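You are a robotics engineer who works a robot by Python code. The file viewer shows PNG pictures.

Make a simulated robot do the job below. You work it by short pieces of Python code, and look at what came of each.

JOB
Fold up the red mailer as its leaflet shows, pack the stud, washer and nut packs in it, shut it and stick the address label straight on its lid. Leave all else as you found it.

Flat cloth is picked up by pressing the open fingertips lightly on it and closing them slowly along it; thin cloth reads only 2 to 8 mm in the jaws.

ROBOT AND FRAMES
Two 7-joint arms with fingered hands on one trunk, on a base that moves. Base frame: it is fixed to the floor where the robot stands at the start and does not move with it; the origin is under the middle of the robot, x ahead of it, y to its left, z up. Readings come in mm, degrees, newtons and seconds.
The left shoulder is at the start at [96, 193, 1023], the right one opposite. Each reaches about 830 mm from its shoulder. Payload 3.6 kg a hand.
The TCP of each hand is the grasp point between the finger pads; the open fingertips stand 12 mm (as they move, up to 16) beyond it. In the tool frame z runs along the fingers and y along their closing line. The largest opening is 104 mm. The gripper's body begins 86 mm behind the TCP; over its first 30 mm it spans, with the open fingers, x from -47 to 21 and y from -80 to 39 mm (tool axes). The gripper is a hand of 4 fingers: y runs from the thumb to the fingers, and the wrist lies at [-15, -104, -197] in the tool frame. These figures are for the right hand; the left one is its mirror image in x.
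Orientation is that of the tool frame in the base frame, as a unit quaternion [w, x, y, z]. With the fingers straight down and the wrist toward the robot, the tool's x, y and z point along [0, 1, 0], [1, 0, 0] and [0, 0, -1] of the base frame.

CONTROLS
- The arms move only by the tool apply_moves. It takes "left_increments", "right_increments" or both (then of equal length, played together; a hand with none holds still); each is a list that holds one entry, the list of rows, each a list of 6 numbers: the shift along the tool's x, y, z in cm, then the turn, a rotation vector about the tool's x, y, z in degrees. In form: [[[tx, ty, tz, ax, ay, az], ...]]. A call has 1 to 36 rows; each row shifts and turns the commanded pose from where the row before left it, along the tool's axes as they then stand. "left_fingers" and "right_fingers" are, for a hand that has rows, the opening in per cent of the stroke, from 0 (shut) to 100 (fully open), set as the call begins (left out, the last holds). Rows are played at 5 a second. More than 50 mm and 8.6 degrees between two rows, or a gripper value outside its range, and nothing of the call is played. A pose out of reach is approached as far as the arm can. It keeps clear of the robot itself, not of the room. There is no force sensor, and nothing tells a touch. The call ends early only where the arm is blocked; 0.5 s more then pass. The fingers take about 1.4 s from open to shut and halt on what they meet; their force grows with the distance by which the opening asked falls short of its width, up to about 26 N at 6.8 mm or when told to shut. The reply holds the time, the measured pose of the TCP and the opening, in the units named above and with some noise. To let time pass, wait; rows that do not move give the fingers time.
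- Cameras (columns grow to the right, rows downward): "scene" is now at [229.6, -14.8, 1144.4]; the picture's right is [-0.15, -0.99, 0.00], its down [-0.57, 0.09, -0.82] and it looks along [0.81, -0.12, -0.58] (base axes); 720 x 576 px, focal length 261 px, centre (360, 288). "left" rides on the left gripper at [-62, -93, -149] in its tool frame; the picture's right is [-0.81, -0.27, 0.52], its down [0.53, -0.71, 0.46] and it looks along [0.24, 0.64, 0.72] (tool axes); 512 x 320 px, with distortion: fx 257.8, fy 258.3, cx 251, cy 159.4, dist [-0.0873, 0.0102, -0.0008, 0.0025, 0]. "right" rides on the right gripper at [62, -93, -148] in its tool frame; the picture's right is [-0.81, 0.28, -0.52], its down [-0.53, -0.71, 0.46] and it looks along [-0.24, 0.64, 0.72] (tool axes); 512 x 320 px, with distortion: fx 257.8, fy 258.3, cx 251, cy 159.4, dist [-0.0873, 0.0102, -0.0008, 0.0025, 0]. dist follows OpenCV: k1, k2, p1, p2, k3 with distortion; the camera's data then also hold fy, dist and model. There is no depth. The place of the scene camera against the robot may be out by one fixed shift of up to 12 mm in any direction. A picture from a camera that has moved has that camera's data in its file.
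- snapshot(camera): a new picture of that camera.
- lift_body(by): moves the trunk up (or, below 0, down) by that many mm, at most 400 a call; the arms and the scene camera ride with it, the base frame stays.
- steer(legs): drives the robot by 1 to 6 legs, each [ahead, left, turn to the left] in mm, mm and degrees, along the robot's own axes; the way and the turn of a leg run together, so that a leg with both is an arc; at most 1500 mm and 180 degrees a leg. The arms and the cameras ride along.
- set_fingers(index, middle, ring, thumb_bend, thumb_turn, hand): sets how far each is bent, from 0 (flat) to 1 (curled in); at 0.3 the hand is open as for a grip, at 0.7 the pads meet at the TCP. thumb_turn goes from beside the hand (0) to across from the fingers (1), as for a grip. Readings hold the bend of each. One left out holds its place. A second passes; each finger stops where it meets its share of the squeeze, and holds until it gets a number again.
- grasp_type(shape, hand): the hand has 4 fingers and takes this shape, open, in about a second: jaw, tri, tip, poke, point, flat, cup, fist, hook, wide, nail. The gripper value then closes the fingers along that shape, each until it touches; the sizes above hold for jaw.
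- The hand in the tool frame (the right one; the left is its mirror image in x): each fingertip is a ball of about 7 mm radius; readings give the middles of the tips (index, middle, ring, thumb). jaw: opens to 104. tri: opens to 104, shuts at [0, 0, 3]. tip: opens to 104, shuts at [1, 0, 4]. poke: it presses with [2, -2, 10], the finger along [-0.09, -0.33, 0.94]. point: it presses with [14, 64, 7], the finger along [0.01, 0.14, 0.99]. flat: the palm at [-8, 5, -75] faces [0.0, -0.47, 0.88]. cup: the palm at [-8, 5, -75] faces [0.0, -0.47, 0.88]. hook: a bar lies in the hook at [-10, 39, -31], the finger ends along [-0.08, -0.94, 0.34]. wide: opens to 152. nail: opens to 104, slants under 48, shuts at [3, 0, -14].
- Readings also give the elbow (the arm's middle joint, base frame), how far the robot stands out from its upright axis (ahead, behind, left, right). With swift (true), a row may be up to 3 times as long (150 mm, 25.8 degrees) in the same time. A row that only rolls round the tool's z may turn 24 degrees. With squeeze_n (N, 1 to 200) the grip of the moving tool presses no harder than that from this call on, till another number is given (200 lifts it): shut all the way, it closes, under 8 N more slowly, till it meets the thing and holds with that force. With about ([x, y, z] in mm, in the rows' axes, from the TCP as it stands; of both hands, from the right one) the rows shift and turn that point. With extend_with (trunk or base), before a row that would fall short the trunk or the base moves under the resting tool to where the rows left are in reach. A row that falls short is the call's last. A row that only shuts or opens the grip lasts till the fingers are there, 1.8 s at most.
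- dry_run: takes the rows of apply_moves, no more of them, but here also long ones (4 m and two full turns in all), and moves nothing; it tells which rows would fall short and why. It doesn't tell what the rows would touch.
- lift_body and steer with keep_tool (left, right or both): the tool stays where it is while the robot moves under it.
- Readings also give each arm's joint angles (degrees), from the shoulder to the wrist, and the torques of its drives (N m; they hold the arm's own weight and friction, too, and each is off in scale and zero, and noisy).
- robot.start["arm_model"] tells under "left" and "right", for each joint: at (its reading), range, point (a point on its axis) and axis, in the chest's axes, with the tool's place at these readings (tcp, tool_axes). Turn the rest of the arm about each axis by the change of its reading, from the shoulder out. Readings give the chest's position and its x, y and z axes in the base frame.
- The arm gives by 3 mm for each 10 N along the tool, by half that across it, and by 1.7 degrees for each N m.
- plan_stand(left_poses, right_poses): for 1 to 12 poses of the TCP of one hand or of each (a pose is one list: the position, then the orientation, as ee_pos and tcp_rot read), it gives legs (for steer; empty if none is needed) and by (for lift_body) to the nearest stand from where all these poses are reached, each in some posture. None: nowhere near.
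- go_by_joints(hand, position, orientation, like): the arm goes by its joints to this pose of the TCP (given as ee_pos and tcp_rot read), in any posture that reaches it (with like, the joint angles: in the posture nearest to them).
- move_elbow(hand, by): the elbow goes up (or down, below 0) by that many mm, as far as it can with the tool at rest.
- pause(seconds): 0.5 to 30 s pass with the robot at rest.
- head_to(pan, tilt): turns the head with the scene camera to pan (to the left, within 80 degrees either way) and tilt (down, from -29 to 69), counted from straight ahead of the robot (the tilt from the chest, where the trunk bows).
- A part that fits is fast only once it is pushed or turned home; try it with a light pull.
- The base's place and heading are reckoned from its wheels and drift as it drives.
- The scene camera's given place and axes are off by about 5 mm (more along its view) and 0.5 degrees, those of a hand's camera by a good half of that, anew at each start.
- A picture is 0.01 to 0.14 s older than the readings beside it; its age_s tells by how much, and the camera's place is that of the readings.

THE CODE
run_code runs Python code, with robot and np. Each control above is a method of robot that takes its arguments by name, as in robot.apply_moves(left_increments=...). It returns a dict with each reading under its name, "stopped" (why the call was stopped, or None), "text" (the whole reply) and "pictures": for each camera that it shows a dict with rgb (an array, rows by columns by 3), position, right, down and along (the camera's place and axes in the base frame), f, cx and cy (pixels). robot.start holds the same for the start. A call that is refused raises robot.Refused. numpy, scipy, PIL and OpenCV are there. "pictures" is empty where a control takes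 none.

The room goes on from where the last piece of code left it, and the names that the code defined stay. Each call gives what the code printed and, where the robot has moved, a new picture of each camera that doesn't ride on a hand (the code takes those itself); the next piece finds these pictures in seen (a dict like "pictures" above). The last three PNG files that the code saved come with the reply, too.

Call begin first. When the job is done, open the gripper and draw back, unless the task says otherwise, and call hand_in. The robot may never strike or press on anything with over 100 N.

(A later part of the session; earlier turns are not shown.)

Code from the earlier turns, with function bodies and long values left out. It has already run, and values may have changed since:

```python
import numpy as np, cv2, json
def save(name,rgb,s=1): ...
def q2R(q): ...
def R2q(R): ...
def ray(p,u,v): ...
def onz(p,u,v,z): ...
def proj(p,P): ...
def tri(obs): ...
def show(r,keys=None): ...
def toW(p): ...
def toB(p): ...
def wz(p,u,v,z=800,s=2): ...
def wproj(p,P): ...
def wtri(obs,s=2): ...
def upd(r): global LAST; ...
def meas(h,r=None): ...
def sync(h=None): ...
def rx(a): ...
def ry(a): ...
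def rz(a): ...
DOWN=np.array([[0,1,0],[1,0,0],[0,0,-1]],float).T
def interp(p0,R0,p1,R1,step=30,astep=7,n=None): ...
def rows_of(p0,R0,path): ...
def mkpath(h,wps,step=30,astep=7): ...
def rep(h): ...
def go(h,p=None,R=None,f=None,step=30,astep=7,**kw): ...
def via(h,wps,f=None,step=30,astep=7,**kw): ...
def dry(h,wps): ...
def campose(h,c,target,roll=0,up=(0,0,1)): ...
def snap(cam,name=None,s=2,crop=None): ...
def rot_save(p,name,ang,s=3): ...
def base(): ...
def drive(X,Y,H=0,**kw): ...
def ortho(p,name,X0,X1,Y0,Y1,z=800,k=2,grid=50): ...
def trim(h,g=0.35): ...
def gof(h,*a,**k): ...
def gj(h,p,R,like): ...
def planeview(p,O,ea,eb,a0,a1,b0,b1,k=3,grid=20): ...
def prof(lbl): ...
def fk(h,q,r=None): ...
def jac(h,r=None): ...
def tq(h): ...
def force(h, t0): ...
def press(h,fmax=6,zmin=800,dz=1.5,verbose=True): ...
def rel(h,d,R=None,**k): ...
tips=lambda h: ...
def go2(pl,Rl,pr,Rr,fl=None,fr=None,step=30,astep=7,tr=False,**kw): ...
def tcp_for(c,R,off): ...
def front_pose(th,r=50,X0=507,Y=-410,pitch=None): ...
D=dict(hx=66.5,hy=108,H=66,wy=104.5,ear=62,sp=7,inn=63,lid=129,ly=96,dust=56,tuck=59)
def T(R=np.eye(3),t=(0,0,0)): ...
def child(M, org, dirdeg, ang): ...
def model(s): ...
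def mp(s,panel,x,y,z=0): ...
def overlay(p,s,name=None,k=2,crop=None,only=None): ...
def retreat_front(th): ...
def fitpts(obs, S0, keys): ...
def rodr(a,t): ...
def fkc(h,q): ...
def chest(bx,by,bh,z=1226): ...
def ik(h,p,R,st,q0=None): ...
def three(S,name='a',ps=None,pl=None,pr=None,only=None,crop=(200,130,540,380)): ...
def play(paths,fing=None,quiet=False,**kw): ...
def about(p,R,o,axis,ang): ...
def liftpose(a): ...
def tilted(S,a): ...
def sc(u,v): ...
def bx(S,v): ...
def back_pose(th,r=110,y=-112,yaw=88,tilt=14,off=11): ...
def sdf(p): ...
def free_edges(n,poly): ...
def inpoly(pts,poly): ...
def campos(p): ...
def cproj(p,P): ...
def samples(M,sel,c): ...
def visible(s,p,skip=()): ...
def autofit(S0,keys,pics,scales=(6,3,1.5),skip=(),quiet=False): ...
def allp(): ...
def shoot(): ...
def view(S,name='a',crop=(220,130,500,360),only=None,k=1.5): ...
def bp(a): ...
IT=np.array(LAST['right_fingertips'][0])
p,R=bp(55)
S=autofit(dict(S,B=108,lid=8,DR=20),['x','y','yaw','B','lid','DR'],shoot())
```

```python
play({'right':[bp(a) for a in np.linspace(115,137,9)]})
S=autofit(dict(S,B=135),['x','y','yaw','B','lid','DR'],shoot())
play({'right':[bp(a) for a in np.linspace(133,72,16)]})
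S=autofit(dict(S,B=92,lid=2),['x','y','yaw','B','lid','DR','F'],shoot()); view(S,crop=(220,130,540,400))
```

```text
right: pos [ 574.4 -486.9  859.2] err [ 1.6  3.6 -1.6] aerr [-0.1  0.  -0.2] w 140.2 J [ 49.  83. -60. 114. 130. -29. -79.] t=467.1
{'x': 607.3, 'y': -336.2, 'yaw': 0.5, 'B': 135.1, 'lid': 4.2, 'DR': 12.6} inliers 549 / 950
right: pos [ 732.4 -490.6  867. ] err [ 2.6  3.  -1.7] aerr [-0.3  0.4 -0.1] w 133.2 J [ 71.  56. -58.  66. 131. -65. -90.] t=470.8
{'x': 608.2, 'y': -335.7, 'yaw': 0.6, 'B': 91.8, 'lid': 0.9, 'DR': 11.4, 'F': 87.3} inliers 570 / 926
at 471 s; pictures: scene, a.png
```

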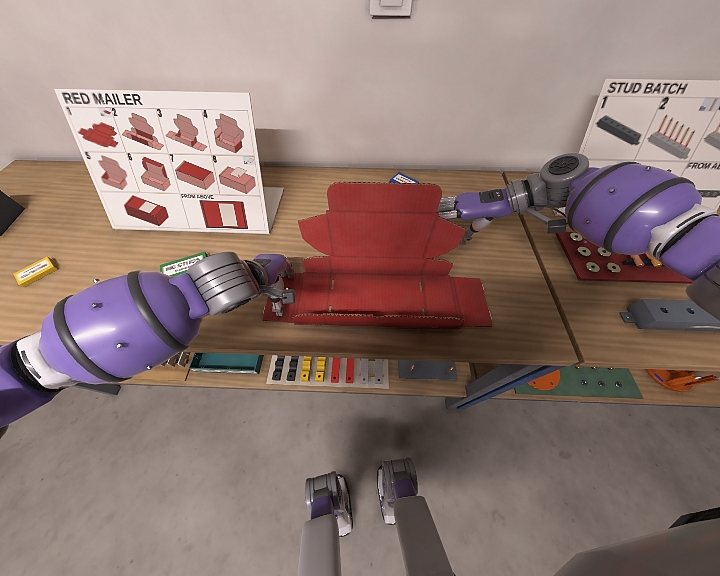

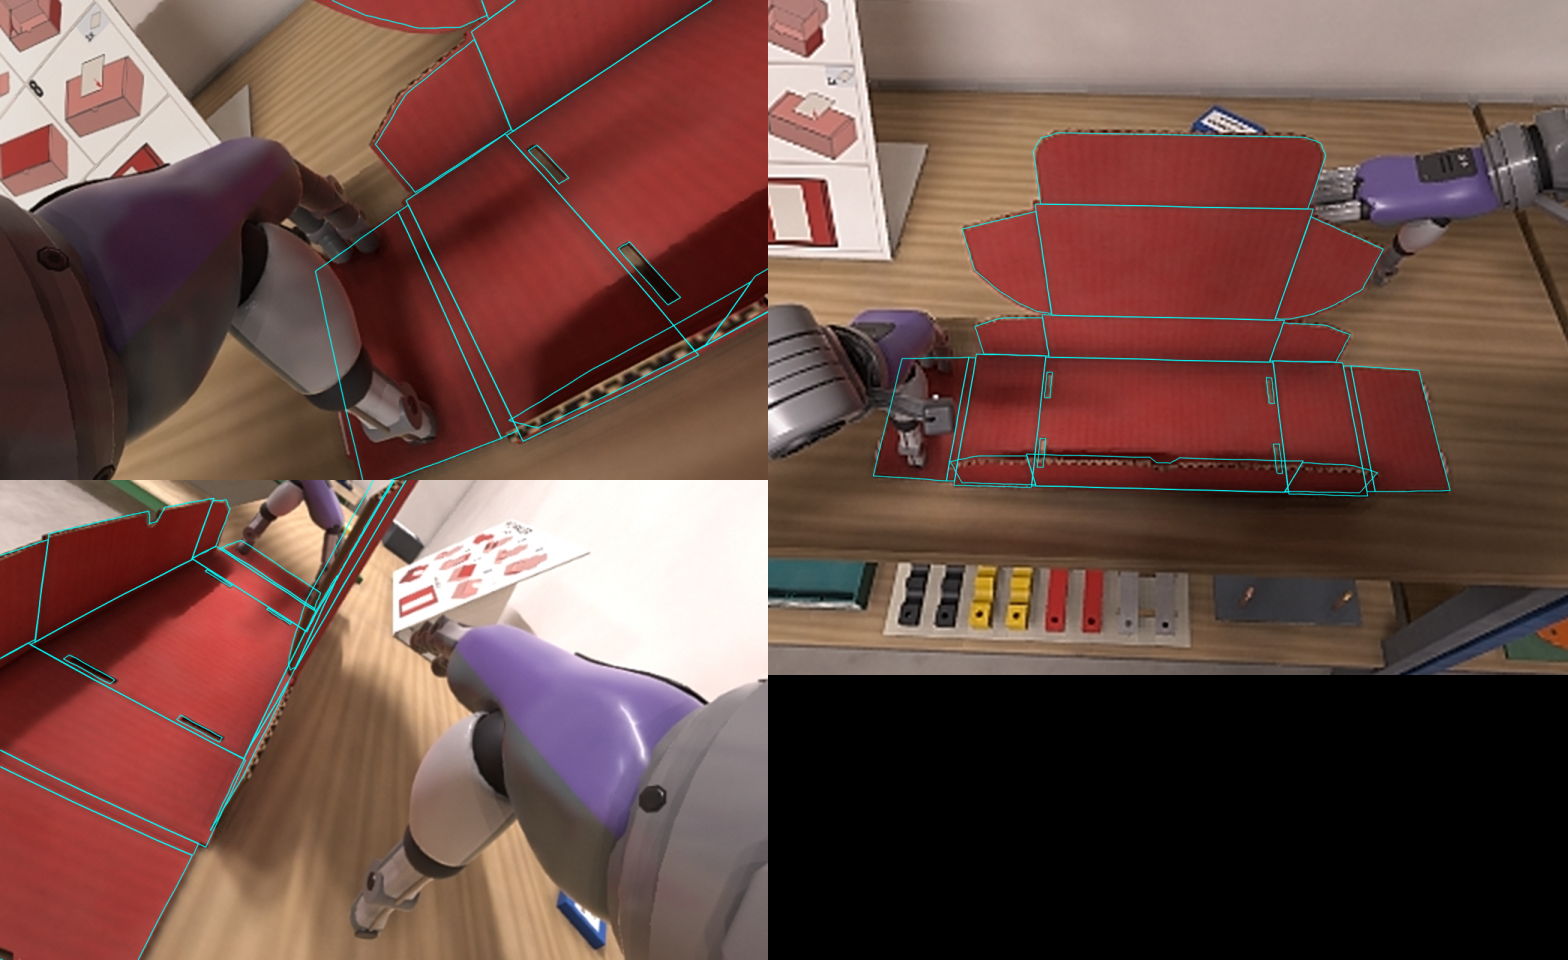

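```python
rel('right',[-5,-125,25],step=20)
gof('right',[600,-590,960],rz(50)@ry(-15)@DOWN)
upd(robot.grasp_type(shape='jaw',hand='right')); go('right',f=0,quiet=True); print(LAST['right_fingertips'])
JT=np.array([-3,6,4.])
def fp(th,r=52,y=10,off=11):
    t=np.radians(th); c=bx(S,[-66.5-r*np.cos(t)-off*np.sin(t),y,r*np.sin(t)-off*np.cos(t)])
    R=rz(S['yaw']+8)@ry(-np.interp(th,[70,134],[25,12]))@DOWN
    return tcp_for(c,R,JT),R
p,R=fp(72)
print(dry('right',[([530,-450,930],rz(20)@ry(-20)@DOWN),(p+[0,0,55],R),(p,R),fp(134)]))
```

```text
right: pos [ 728.2 -616.9  892.9] err [ 3.3  1.6 -0.8] aerr [-0.2  0.4 -0.2] w 132.6 J [  72.   60.  -52.   48.  132.  -84. -101.] t=472.7
right: pos [ 601.4 -587.2  958.2] err [ 1.4  2.8 -1.8] aerr [-0.2 -0.2 -0.1] w 132.6 J [ 57. 108. -65. 123. 155. -15. -79.] t=474.5
[[6.1, 4.7, 4.1], [-10.6, 3.3, 4.2], [-28.4, 4.0, 0.8], [-0.1, -7.3, 2.5]]
right hand would fall short: row 1, 2, 3, 4 (row 1: joint 4 at its end (1 is at the shoulder); short by 81.0 mm and 15.0 degrees; another posture of the arm reaches the last pose; with extend_with the robot looks for a place from which the rows are in reach)
right fingertips at the last pose, as now bent (base frame): [[648.0, 0.0, 846.0], [658.0, -14.0, 847.0], [669.0, -27.0, 850.0], [645.0, -11.0, 846.0]]
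at 480 s; pictures: scene
```

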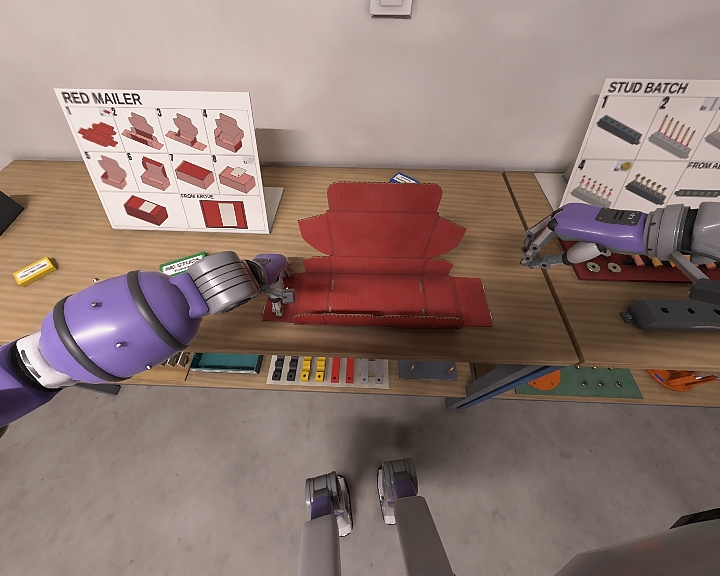

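```python
rel('left',[0,0,110]); trim('left'); gof('right',[640,-600,980],rz(30)@DOWN)
drive(85,-345,0)
upd(robot.head_to(pan=0,tilt=55))
gof('left',[590,-130,950],DOWN); gof('right',[560,-540,980],rz(20)@ry(-10)@DOWN)
gj('right',[560,-540,980],rz(20)@ry(-10)@DOWN,[70,60,-55,125,50,-65,30])
S=autofit(S,['x','y','yaw','B','lid','DR','F'],shoot()); view(S,crop=(220,130,500,380))
```

```text
left: pos [ 606.4 -127.   910.7] err [ 0.9  1.3 -1.6] aerr [-0.1 -0.3  0.3] w 84.7 J [ 75.  47. -67. 123.  34. -77.  59.] t=480.8
right: pos [ 640.7 -598.8  979.2] err [ 0.7  1.2 -0.8] aerr [-0.2  0.2  0.3] w 0.1 J [  9. 131. -25. 123. 147.  -0. -35.] t=482.8
base [  87.5 -336.1   -0.3] None [550.0, 260.0, 474.0, 513.0]
left: pos [ 590.2 -126.9  949.1] err [ 0.2  3.1 -0.9] aerr [ 0.2 -0.1  0. ] w 84.7 J [ 77.  59. -59. 121.  42. -77.  58.] t=486.7
right: pos [ 560.9 -543.2  978.4] err [ 0.9 -3.2 -1.6] aerr [ 0.4 -0.  -0.1] w 0.1 J [-14. 147.   2. 130. 163.  26. -31.] t=488.7
None
right: pos [ 560.4 -540.   979.6] err [ 0.4 -0.  -0.4] aerr [-0.  -0.1  0.1] w 0.1 J [ 63.  69. -45. 130.  47. -58.  39.] t=491.6
{'x': 607.2, 'y': -337.8, 'yaw': 0.2, 'B': 91.6, 'lid': 1.4, 'DR': 12.9, 'F': 86.5} inliers 633 / 1034
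at 492 s; pictures: scene, a.png
```

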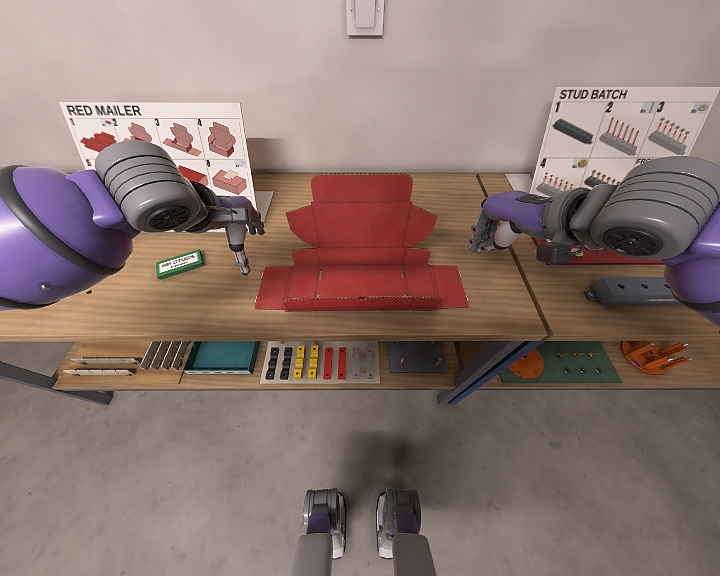

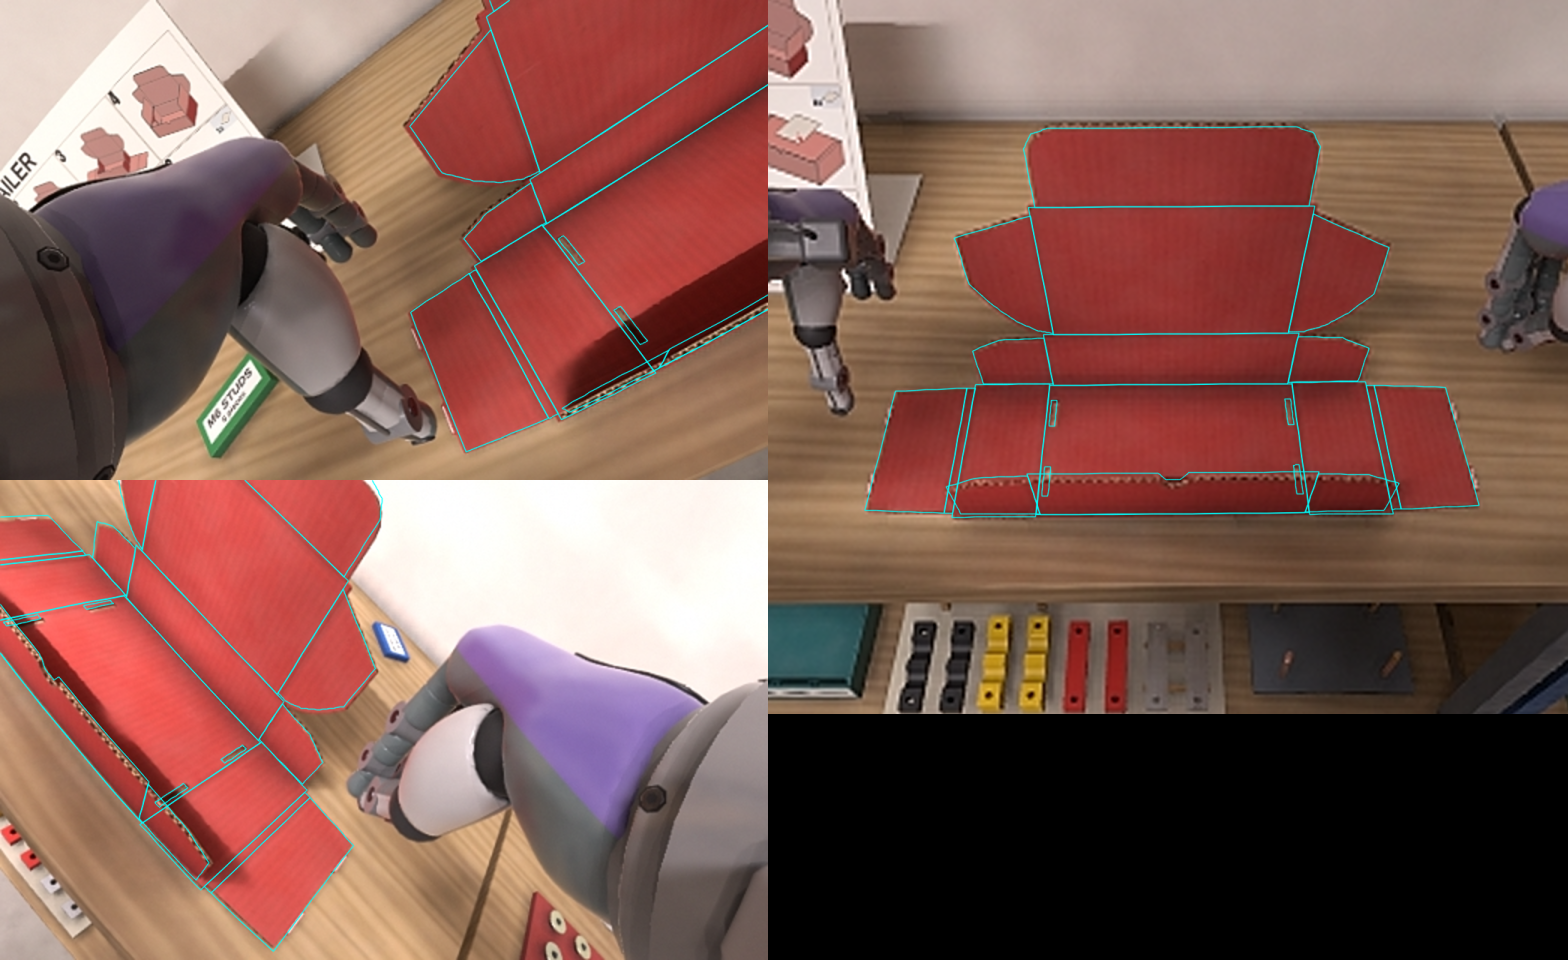

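```python
def hold(h,x,y,R,f,F=22,z0=16):
    gof(h,bx(S,[x,y,45]),R,f=f,quiet=True); gof(h,bx(S,[x,y,z0]),R,quiet=True); press(h,F,798,2,verbose=False); rep(h)
hold('left',0,208,rz(S['yaw'])@DOWN,82)
p,R=fp(70,y=0)
via('right',[([500,-430,930],rz(15)@ry(-20)@DOWN),(p+[-5,0,55],R),(p+[-5,0,0],R)]); trim('right')
play({'right':[fp(a,y=0) for a in np.linspace(75,131,15)]})
S1=autofit(dict(S,F=130),['x','y','yaw','F'],shoot())
play({'right':[fp(a,y=0) for a in np.linspace(126,70,10)]})
rel('right',[0,-100,70]); gof('right',[540,-540,960],rz(20)@ry(-10)@DOWN)
S=autofit(dict(S,F=88),['x','y','yaw','B','lid','DR','F'],shoot()); view(S,crop=(220,130,500,380))
```

```text
left: pos [ 608.5 -131.4  813.7] err [ 1.1 -1.1 11.1] aerr [ 0.  -1.  -0.1] w 85.1 J [ 66.  51. -66. 104.  26. -60.  61.] t=498.2
right: pos [ 500.4 -335.1  849.5] err [0.3 1.1 0.8] aerr [ 0.1 -0.3 -0.2] w 0.1 J [ 44.  28. -71. 124. -29. -78.  69.] t=501.5
right: pos [ 559.1 -337.8  852.7] err [-0.3 -1.9  1.1] aerr [ 0.2 -0.2 -0. ] w 0.1 J [ 54.  24. -63. 115.  -4. -80.  60.] t=504.9
{'x': 607.2, 'y': -338.1, 'yaw': 0.5, 'F': 128.5} inliers 421 / 950
right: pos [ 504.1 -338.3  849.5] err [-1.  -2.1  0.8] aerr [-0.2 -0.  -0.1] w 0.1 J [ 43.  28. -70. 124. -28. -77.  68.] t=507.4
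right: pos [ 503.9 -437.5  918.6] err [-1.2 -1.3 -0.1] aerr [-0.2 -0.  -0.1] w 0.1 J [ 45.  49. -60. 141. -14. -76.  67.] t=509.5
right: pos [ 541.2 -540.5  959.6] err [ 1.2 -0.5 -0.4] aerr [-0.1  0.   0.1] w 0.1 J [ 62.  72. -50. 132.  42. -54.  44.] t=510.8
{'x': 608.2, 'y': -338.6, 'yaw': 0.5, 'B': 92.6, 'lid': -0.2, 'DR': 13.2, 'F': 89.6} inliers 635 / 994
at 511 s; pictures: scene, a.png
```

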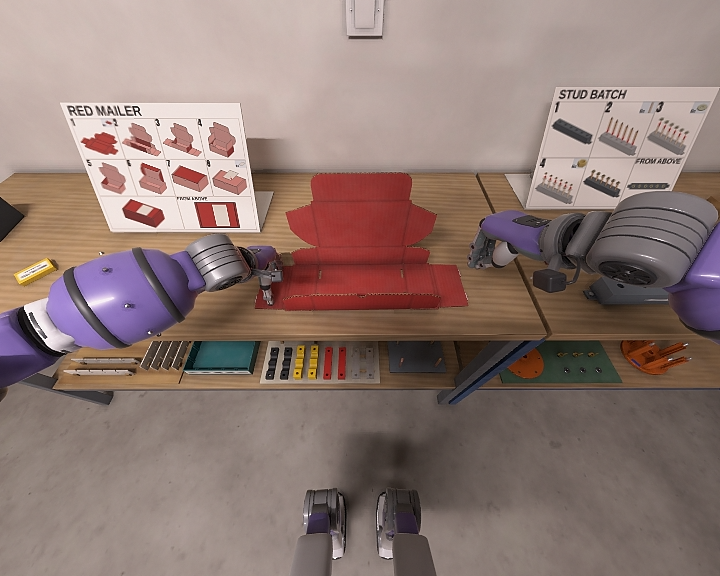

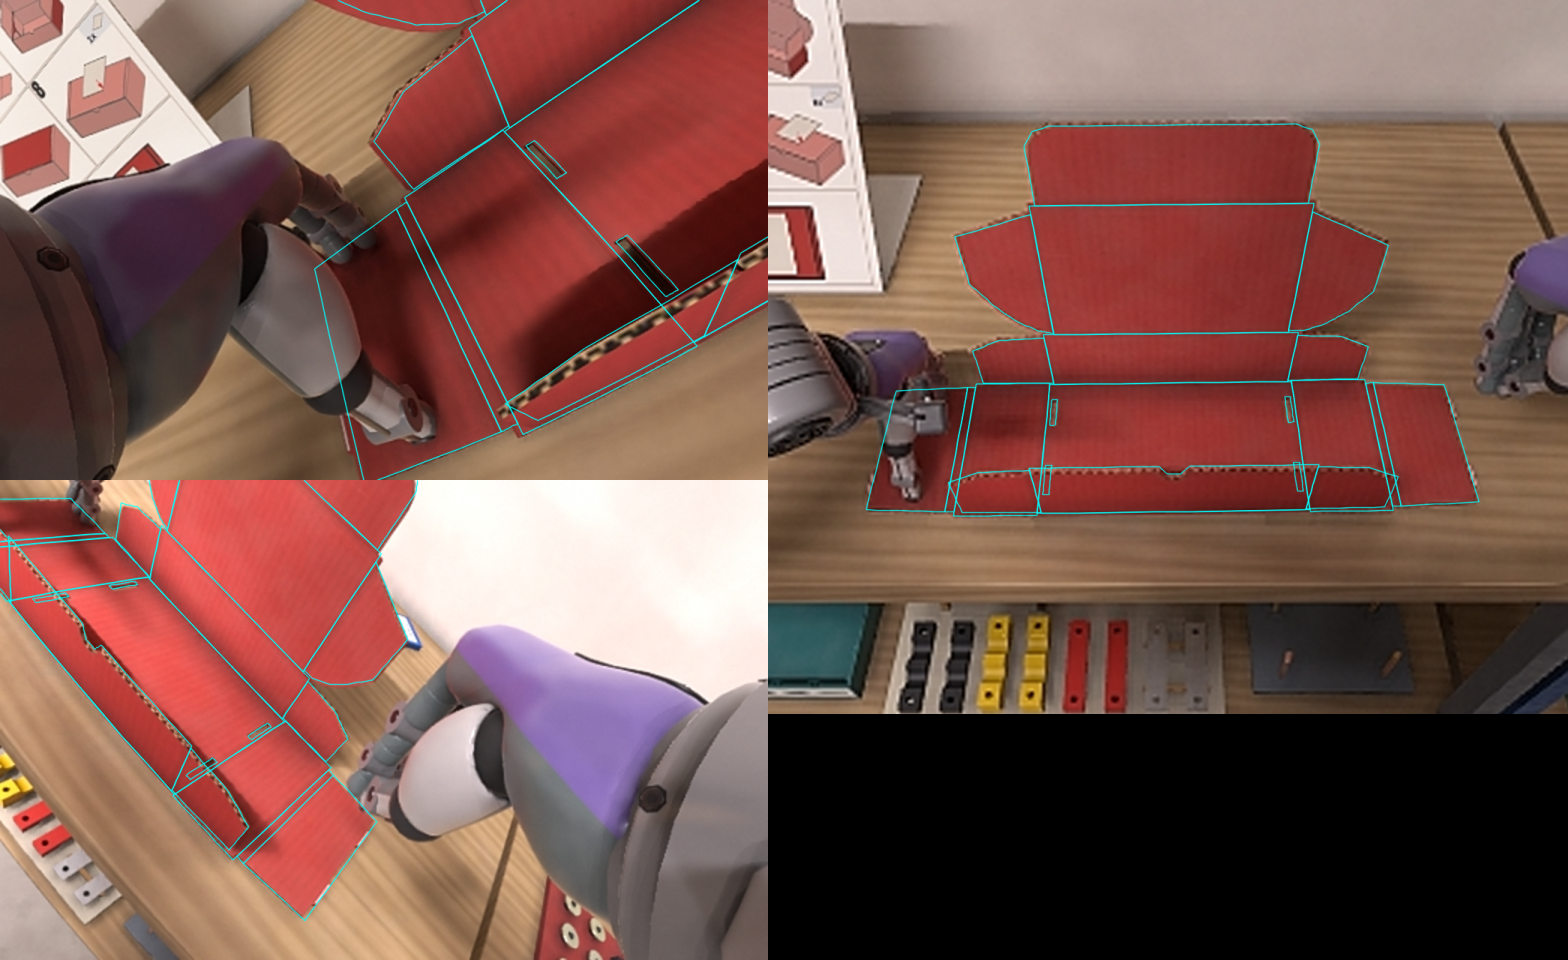

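```python
MCP=dict(i=(12,30,-79),m=(-10,32,-78),r=(-31,28,-78)); TB=(0,-38,-88)
CURL=dict(i=[(9,30,-33),(7,5,-31),(6,-5,-46)],m=[(-10,33,-32),(-10,8,-29),(-9,-3,-45)],r=[(-28,25,-36),(-26,0,-36),(-25,-7,-50)])
SH={'poke':dict(i=[(7,13,-34),(4,6,-10),(2,2,3)],m=CURL['m'],r=CURL['r'],t=[(0,-43,-52),(5,-26,-24),(8,-2,-39)]),
 'point':dict(i=[(13,50,-39),(14,60,-14),(14,65,-1)],m=[(-10,22,-32),(-10,-2,-36),(-10,-8,-55)],r=[(-28,18,-36),(-26,-5,-41),(-25,-10,-59)],t=[(10,-20,-55),(15,6,-29),(19,32,-25)]),
 0:dict(i=[(9,12,-34),(7,5,-10),(6,4,5)],m=[(-10,33,-32),(-11,17,-8),(-11,3,4)],r=[(-29,25,-35),(-28,12,-12),(-27,3,1)],t=[(0,-35,-50),(0,-20,-15),(0,-7,3)]),
 40:dict(i=[(9,37,-34),(7,32,-9),(6,27,4)],m=[(-10,50,-36),(-11,42,-10),(-11,28,4)],r=[(-29,46,-38),(-28,38,-13),(-27,29,0)],t=[(0,-42,-51),(0,-42,-17),(0,-28,3)]),
 100:dict(i=[(9,51,-35),(7,60,-10),(5,58,3)],m=[(-10,70,-42),(-11,72,-14),(-11,59,4)],r=[(-29,66,-44),(-28,68,-17),(-27,60,0)],t=[(0,-54,-52),(0,-69,-19),(0,-60,2)]),
 'nail':dict(i=[(8,54,-42),(4,44,-20),(1,30,-14)],m=CURL['m'],r=CURL['r'],t=[(0,-47,-53),(0,-55,-22),(1,-30,-15)]),
 'wide':dict(i=[(11,66,-52),(8,79,-29),(7,82,-14)],m=[(-10,77,-58),(-11,88,-32),(-11,85,-14)],r=[(-30,73,-58),(-29,84,-35),(-28,85,-18)],t=[(0,-52,-54),(0,-72,-24),(0,-82,-13)])}
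def spheres(h,shape):
    if isinstance(shape,str): F=SH[shape]
    else:
        a,b=(0,40) if shape<40 else (40,100); w=(shape-a)/(b-a)
        F={k:np.array(SH[a][k])*(1-w)+np.array(SH[b][k])*w for k in 'imrt'}
    C=[];Rr=[];N=[]
    def seg(a,b,r0,r1,n,k):
        for t in np.linspace(0,1,k): C.append(np.array(a)*(1-t)+np.array(b)*t); Rr.append(r0*(1-t)+r1*t); N.append(n)
    for k in 'imr':
        seg(MCP[k],F[k][0],9,8,k+'1',6); seg(F[k][0],F[k][1],8,7.5,k+'2',4); seg(F[k][1],F[k][2],7.5,7.5,k+'3',4)
        seg(MCP[k],(MCP[k][0]*0.5-7,-55,-130),11,20,'palm',8)
    seg(TB,F['t'][0],17,11,'t1',5); seg(F['t'][0],F['t'][1],9,8.5,'t2',5); seg(F['t'][1],F['t'][2],8.5,7.5,'t3',4)
    seg((-15,-65,-142),(-15,-104,-197),34,50,'wrist',4); seg((65,-101,-157),(10,-80,-165),24,12,'cam',4)
    C=np.array(C,float)
    if h=='left': C[:,0]*=-1
    return C,np.array(Rr),N
def pdist(P,Tm,poly):
    Q=(P-Tm[:3,3])@Tm[:3,:3]; dz=np.maximum(np.abs(Q[:,2]+1.5)-1.5,0); po=np.array(poly,float); d=np.full(len(P),1e9)
    for i in range(len(po)):
        a,b=po[i-1],po[i]; t=np.clip((Q[:,:2]-a)@(b-a)/max((b-a)@(b-a),1e-9),0,1); d=np.minimum(d,np.linalg.norm(Q[:,:2]-a-t[:,None]*(b-a),axis=1))
    d[inpoly(Q[:,:2],poly)]=0
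    return np.hypot(d,dz)
def clear(h,shape,pose,s,lim=8):
    C,Rr,N=spheres(h,shape); P=C@pose[1].T+pose[0]; out={}
    for n,(Tm,poly) in model(s).items():
        if n.startswith('slot'): continue
        d=pdist(P,Tm,poly)-Rr; i=d.argmin()
        if d[i]<lim: out[n]=f'{N[i]}:{d[i]:.0f}'
    d=P[:,2]-800-Rr; i=d.argmin()
    if d[i]<lim: out['table']=f'{N[i]}:{d[i]:.0f}'
    return out
def handgap(pl,sl,pr,sr):
    a,ra,na=spheres('left',sl); b,rb,nb=spheres('right',sr); A=a@pl[1].T+pl[0]; B=b@pr[1].T+pr[0]
    d=np.linalg.norm(A[:,None]-B[None],axis=2)-ra[:,None]-rb[None]; i,j=np.unravel_index(d.argmin(),d.shape); return na[i],nb[j],round(d[i,j])
PT=np.array([2,2,3.])
def mir(h,v): v=np.array(v,float); return v if h=='right' else v*[-1,1,1]
def ear_pose(h,which,ph,r,z,yaw,tilt,off=10.5):
    sy=-1 if h=='right' else 1; sx=1 if which=='B' else -1; t=np.radians(ph)
    c=bx(S,[sx*(66.5-r*np.sin(t)+off*np.cos(t)),sy*(104.5+r*np.cos(t)+off*np.sin(t)),z])
    R=rz(S['yaw']-sy*yaw)@ry(-tilt)@DOWN
    return tcp_for(c,R,mir(h,PT)),R
def eb(h,ph): return ear_pose(h,'B',ph,np.interp(ph,[0,60,135],[48,47,46]),30,np.interp(ph,[0,45,90,135],[88,75,55,40]),np.interp(ph,[0,90,135],[42,40,28]))
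def ef(h,ph): return ear_pose(h,'F',ph,45,32,np.interp(ph,[0,135],[25,105]),np.interp(ph,[0,90,135],[20,20,15]))
for ph in range(-15,140,15): print('B',ph,clear('right','poke',eb('right',ph),dict(S,BR=max(ph,0))),ik('right',*eb('right',ph),base())[1])
for ph in range(-15,140,15): print('F',ph,clear('right','poke',ef('right',ph),dict(S,FR=max(ph,0),BR=90)),ik('right',*ef('right',ph),base())[1])
```

```text
B -15 {} 50.8
B 0 {'BR': 'i2:-1'} 43.6
B 15 {'BR': 'i2:0'} 23.9
B 30 {'BR': 'i3:1'} 3.8
B 45 {'BR': 'i3:1'} 0.0
B 60 {'BR': 'i3:1'} 0.0
B 75 {'BR': 'i3:0'} 0.0
B 90 {'BR': 'i3:-0'} 0.0
B 105 {'BR': 'i3:-0'} 0.0
B 120 {'BR': 'i3:-1'} 0.0
B 135 {'BR': 'i3:-1', 'DR': 'r1:6'} 0.0
F -15 {} 0.0
F 0 {'FR': 'i3:-0'} 0.0
F 15 {'FR': 'i3:-0'} 0.0
F 30 {'FR': 'i3:-0'} 0.0
F 45 {'FR': 'i3:-0'} 0.0
F 60 {'FR': 'i3:-0'} 0.0
F 75 {'FR': 'i3:-0'} 0.0
F 90 {'FR': 'i3:-0'} 0.0
F 105 {'FR': 'i2:-0'} 0.0
F 120 {'FR': 'i2:-1'} 0.0
F 135 {'FR': 'i2:-2', 'DR': 'wrist:5'} 0.0
at 511 s; pictures: none, as the robot has not moved
```

```python
def eb(h,ph): return ear_pose(h,'B',ph,np.interp(ph,[0,60,135],[48,47,46]),30,np.interp(ph,[0,45,90,135],[80,72,55,40]),np.interp(ph,[0,90,135],[38,38,28]))
def ef(h,ph): return ear_pose(h,'F',ph,45,32,np.interp(ph,[0,135],[30,100]),np.interp(ph,[0,90,135],[18,20,18]))
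for ph in (-20,-10,0,15,30): print(ph,clear('right','poke',eb('right',ph),dict(S,BR=max(ph,0))))
for st in [(120,-338,0),(140,-338,0),(160,-338,0)]:
    print(st,[ik('right',*p,st) for p in (eb('right',-15),ef('right',-15),(ef('right',-15)[0]+[0,0,60],ef('right',-15)[1]),ef('right',135))])
```

```text
-20 {}
-10 {'BR': 'i2:6'}
0 {'BR': 'i2:-2'}
15 {'BR': 'i2:-1'}
30 {'BR': 'i2:1'}
(120, -338, 0) [(array([  80.,   20.,  -57.,   11.,  140.,  -85., -116.]), 1.2), (array([ 53.,  69., -75., 129.,  -7., -34.,  70.]), 0.0), (array([ 58.,  74., -71., 137.,   6., -38.,  63.]), 0.0), (array([ 70.,  39., -62.,  77., 115., -67., -85.]), 0.0)]
(140, -338, 0) [(array([  73.,   32.,  -60.,   37.,  145.,  -74., -110.]), 0.0), (array([ 52.,  71., -77., 132., -13., -35.,  74.]), 0.0), (array([ 57.,  76., -73., 141.,   1., -39.,  66.]), 0.0), (array([ 69.,  42., -63.,  83., 114., -64., -83.]), 0.0)]
(160, -338, 0) [(array([  70.,   37.,  -61.,   48.,  146.,  -69., -109.]), 0.0), (array([ 50.,  73., -79., 134., -18., -37.,  77.]), 0.0), (array([ 56.,  78., -76., 142.,  -4., -38.,  70.]), 7.2), (array([ 67.,  45., -63.,  89., 114., -62., -81.]), 0.0)]
at 511 s; pictures: none, as the robot has not moved
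```

```python
rel('left',[0,0,110]); trim('left'); upd(robot.grasp_type(shape='poke',hand='right'))
gof('right',[560,-600,960],rz(40)@ry(-15)@DOWN)
drive(140,-338,0)
upd(robot.head_to(pan=0,tilt=60))
gof('left',[595,-125,940],DOWN)
S=autofit(S,['x','y','yaw','B','lid','DR','F'],shoot())
hold('left',0,208,rz(S['yaw'])@DOWN,82,F=20)
h='right'; p,R=eb(h,-18)
via(h,[(p+[-30,-70,70],R),(p+[0,-45,8],R)]); trim(h); go(h,p,R,step=10)
play({h:[eb(h,a) for a in np.linspace(-12,66,14)]})
S=autofit(dict(S,BR=66),['x','y','yaw','B','BR'],shoot()); view(S,crop=(230,130,530,380))
```

```text
left: pos [ 607.  -132.   911.5] err [-0.4 -1.8 -1.1] aerr [ 0.1  0.  -0.1] w 84.3 J [ 74.  56. -62. 115.  38. -72.  58.] t=512.2
right: pos [ 558.2 -598.6  958.2] err [-1.8  1.4 -1.8] aerr [-0.1  0.1 -0. ] w 0.1 J [ 62.  82. -53. 116.  91. -29. -16.] t=515.8
base [ 139.9 -338.1   -0.4] None [594.0, 260.0, 510.0, 566.0]
left: pos [ 592.5 -126.1  943. ] err [-2.5 -1.1  3. ] aerr [ 0.1  0.1 -0.1] w 84.3 J [ 72.  65. -59. 131.  40. -77.  63.] t=519.3
{'x': 608.3, 'y': -338.6, 'yaw': 0.5, 'B': 90.0, 'lid': 3.2, 'DR': 7.0, 'F': 92.2} inliers 672 / 1102
left: pos [ 607.  -131.2  812.6] err [ 1.1 -0.7 10.3] aerr [-0.1 -0.7  0.4] w 85.2 J [ 60.  57. -66. 115.  21. -62.  67.] t=526.0
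right: pos [ 698.9 -536.3  841.1] err [-3.4 -2.9 -0.5] aerr [ 0.1 -0.3 -0.2] w 0.1 J [  75.   28.  -44.   23.  129.  -87. -112.] t=529.1
right: pos [ 701.5 -489.9  833. ] err [-0.8 -1.5 -0.6] aerr [ 0.1 -0.1 -0.2] w 0.1 J [  71.   28.  -48.   34.  132.  -78. -108.] t=530.5
right: pos [ 638.5 -476.   833.4] err [ 0.8 -0.5 -0.2] aerr [-0.1 -0.3 -0.1] w 0.1 J [ 45.  46. -40.  82. 133. -42. -94.] t=533.8
{'x': 607.5, 'y': -338.7, 'yaw': 0.2, 'B': 92.2, 'BR': 61.4} inliers 518 / 1005
at 534 s; pictures: scene, a.png
```

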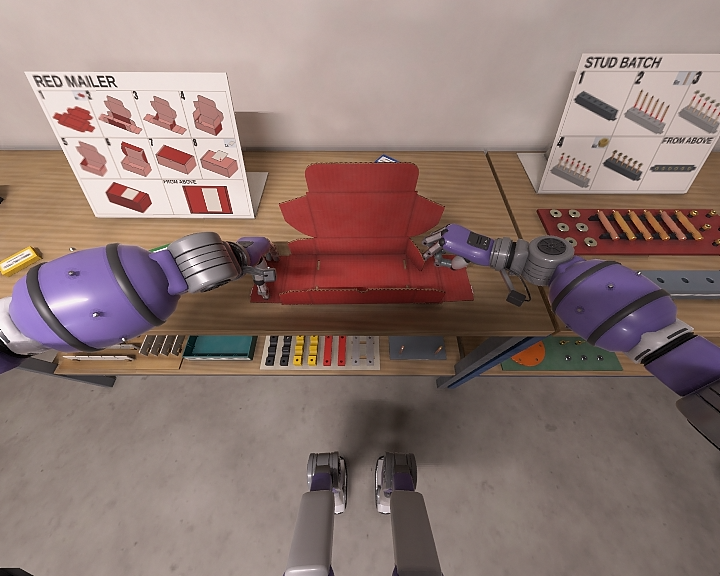

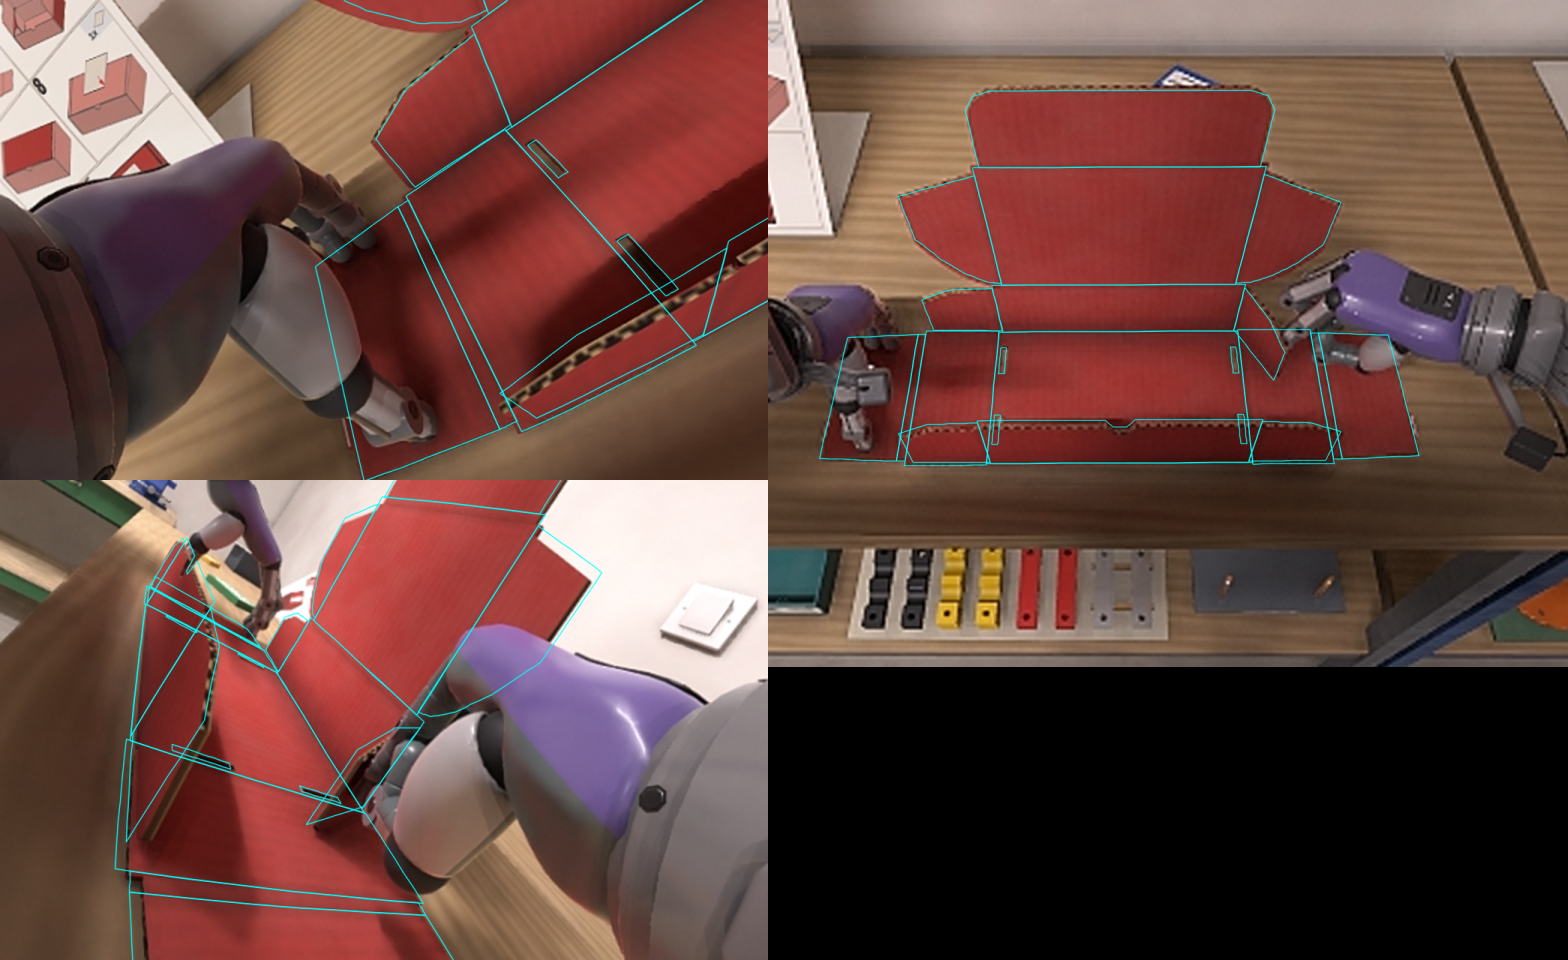

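```python
S.update(F=89,B=92,lid=0,DR=13)
play({h:[eb(h,a) for a in np.linspace(72,136,12)]})
autofit(dict(S,BR=130),['BR'],shoot()); view(dict(S,BR=130),'b',crop=(330,200,480,340),k=1,only=['BR','floor'])
play({h:[eb(h,a) for a in np.linspace(130,66,10)]})
rel(h,[-10,-50,50])
S=autofit(dict(S,BR=88),['x','y','yaw','B','BR'],shoot()); view(S,crop=(330,200,480,340),only=['BR','floor','B','slot-11','slot-1-1'])
```

```text
right: pos [ 634.6 -422.6  833.8] err [ 0.9 -1.7 -0.4] aerr [-0.2 -0.1 -0.1] w 0.1 J [  83.   53. -102.  107.  147.   21.  -78.] t=536.8
{'BR': 126.6} inliers 339 / 924
right: pos [ 636.2 -476.9  833. ] err [ 0.  -1.1 -0.6] aerr [ 0.1  0.1 -0.4] w 0.1 J [ 41.  44. -34.  83. 127. -44. -91.] t=539.3
right: pos [ 627.4 -527.3  884.3] err [ 1.2 -1.6  0.7] aerr [ 0.1 -0.   0. ] w 0.1 J [ 39.  52. -28.  88. 131. -49. -87.] t=540.5
{'x': 609.9, 'y': -339.1, 'yaw': 0.6, 'B': 87.7, 'BR': 83.0} inliers 609 / 1081
at 540 s; pictures: scene, b.png, a.png
```

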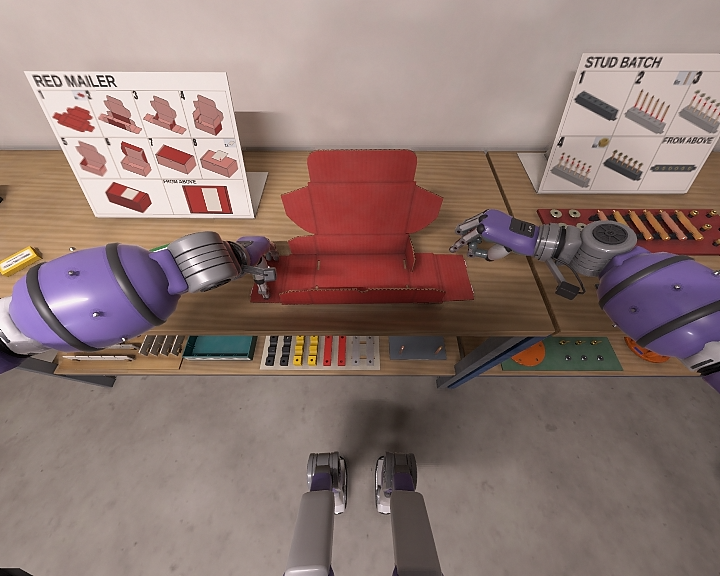

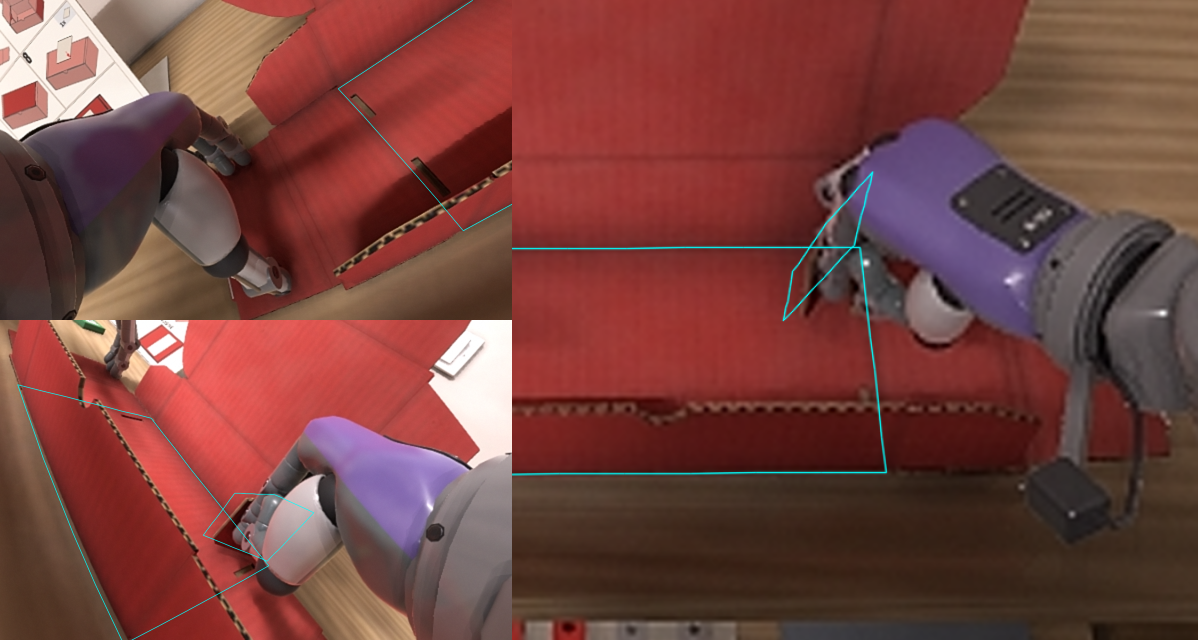

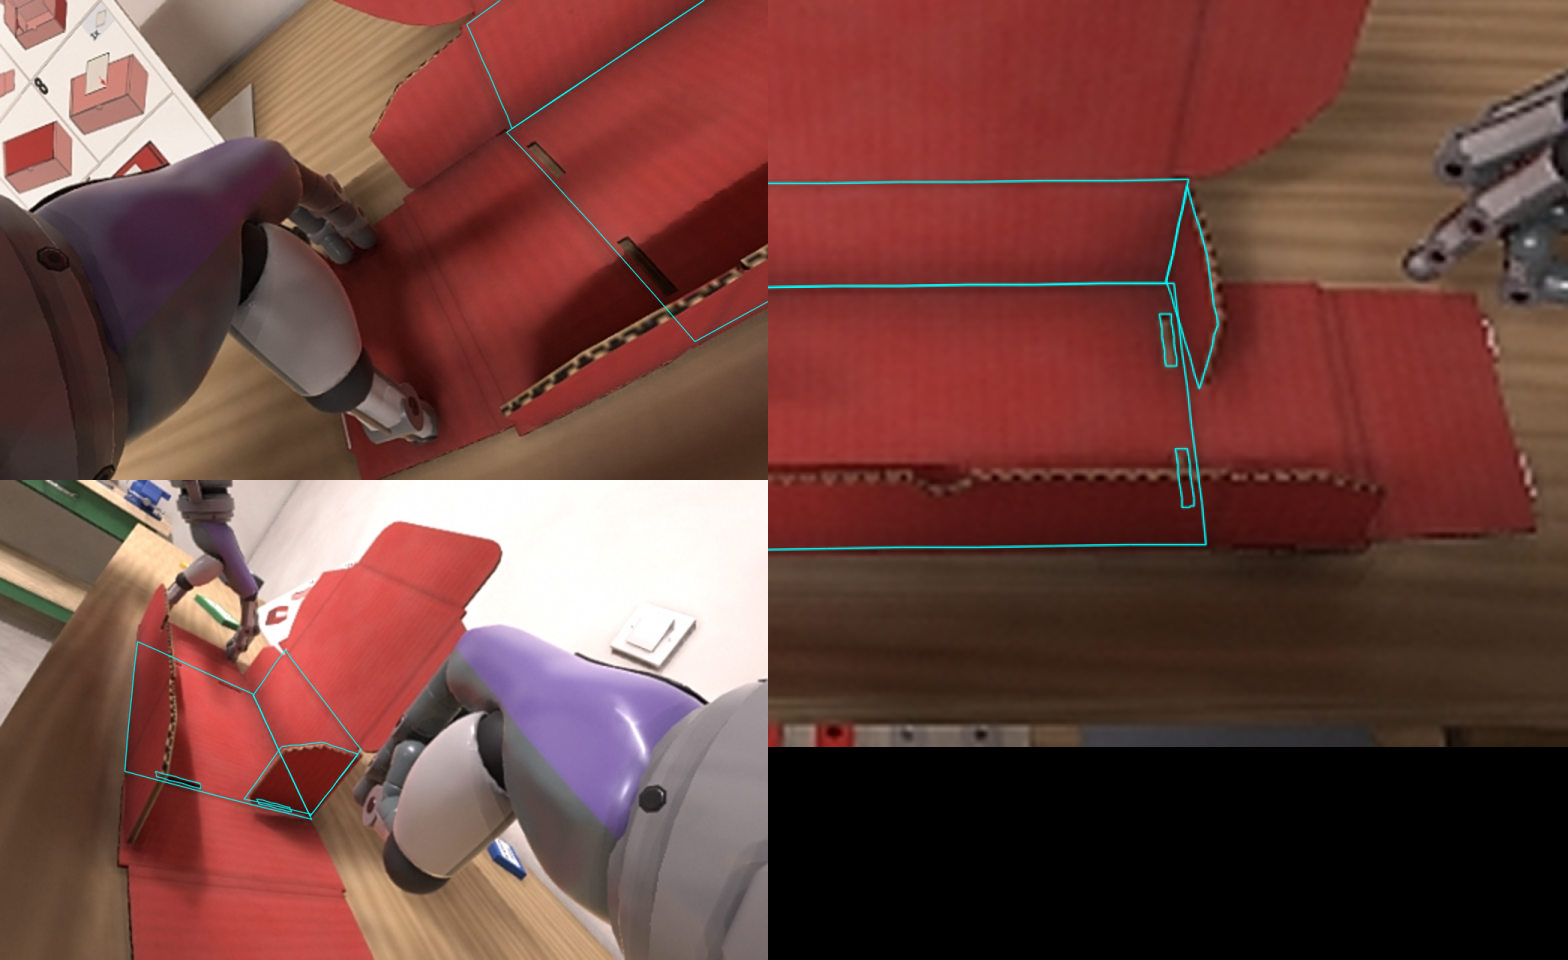

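```python
S.update(x=608.5,y=-338.8,yaw=0.4)
def eb(h,ph): return ear_pose(h,'B',ph,np.interp(ph,[0,60,135],[48,48,48]),np.interp(ph,[60,135],[30,26]),np.interp(ph,[0,45,90,140],[80,72,52,28]),np.interp(ph,[0,90,140],[38,36,27]))
for ph in range(70,155,10): print(ph,clear('right','poke',eb('right',ph),dict(S,BR=ph-4,B=90),12))
```

```text
70 {'BR': 'i3:-3'}
80 {'BR': 'i3:-3'}
90 {'BR': 'i3:-3'}
100 {'BR': 'i3:-3'}
110 {'BR': 'i3:-3'}
120 {'BR': 'i3:-3'}
130 {'BR': 'i3:-3'}
140 {'BR': 'i3:-3'}
150 {'B': 'r1:9', 'BR': 'i3:-3', 'lid': 'r1:9', 'DR': 'r1:9'}
at 540 s; pictures: none, as the robot has not moved
```

```python
p,R=eb(h,66); via(h,[(p+[0,-20,15],R),(p,R)],step=15)
play({h:[eb(h,a) for a in np.linspace(72,146,14)]})
play({h:[eb(h,a) for a in np.linspace(138,70,9)]})
rel(h,[-10,-50,60])
S=autofit(dict(S,BR=89),['B','BR','lid'],shoot())
p,R=ef(h,-18)
print(dry(h,[([560,-560,930],rz(45)@ry(-20)@DOWN),(p+[0,-10,70],R),(p,R),ef(h,70),ef(h,140)]))
view(S,crop=(330,200,480,340),only=['BR','floor','B','lid'],k=1.2)
```

```text
right: pos [ 638.8 -478.7  834.1] err [ 2.2 -2.5  0.7] aerr [ 0.1 -0.4 -0.1] w 0.1 J [ 41.  44. -32.  84. 123. -44. -88.] t=542.1
right: pos [ 639.1 -414.6  831. ] err [ 0.9 -2.1  0.7] aerr [ 0.2 -0.1 -0.1] w 0.1 J [  83.   49. -104.  111.  156.   39.  -81.] t=545.3
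right: pos [ 636.1 -474.   832.4] err [ 1.5 -0.7 -0.8] aerr [ 0.2 -0.  -0.3] w 0.1 J [ 40.  45. -34.  87. 124. -39. -86.] t=548.7
right: pos [ 625.  -522.9  891. ] err [ 0.5  0.5 -2.2] aerr [-0.1  0.1 -0.2] w 0.1 J [ 37.  55. -28.  95. 128. -42. -81.] t=549.8
{'B': 82.4, 'BR': 93.2, 'lid': 3.4} inliers 586 / 1082
every row is in reach
right fingertips at the last pose, as now bent (base frame): [[711.0, -82.0, 834.0], [732.0, -90.0, 880.0], [748.0, -84.0, 887.0], [719.0, -98.0, 875.0]]
at 550 s; pictures: scene, a.png
```

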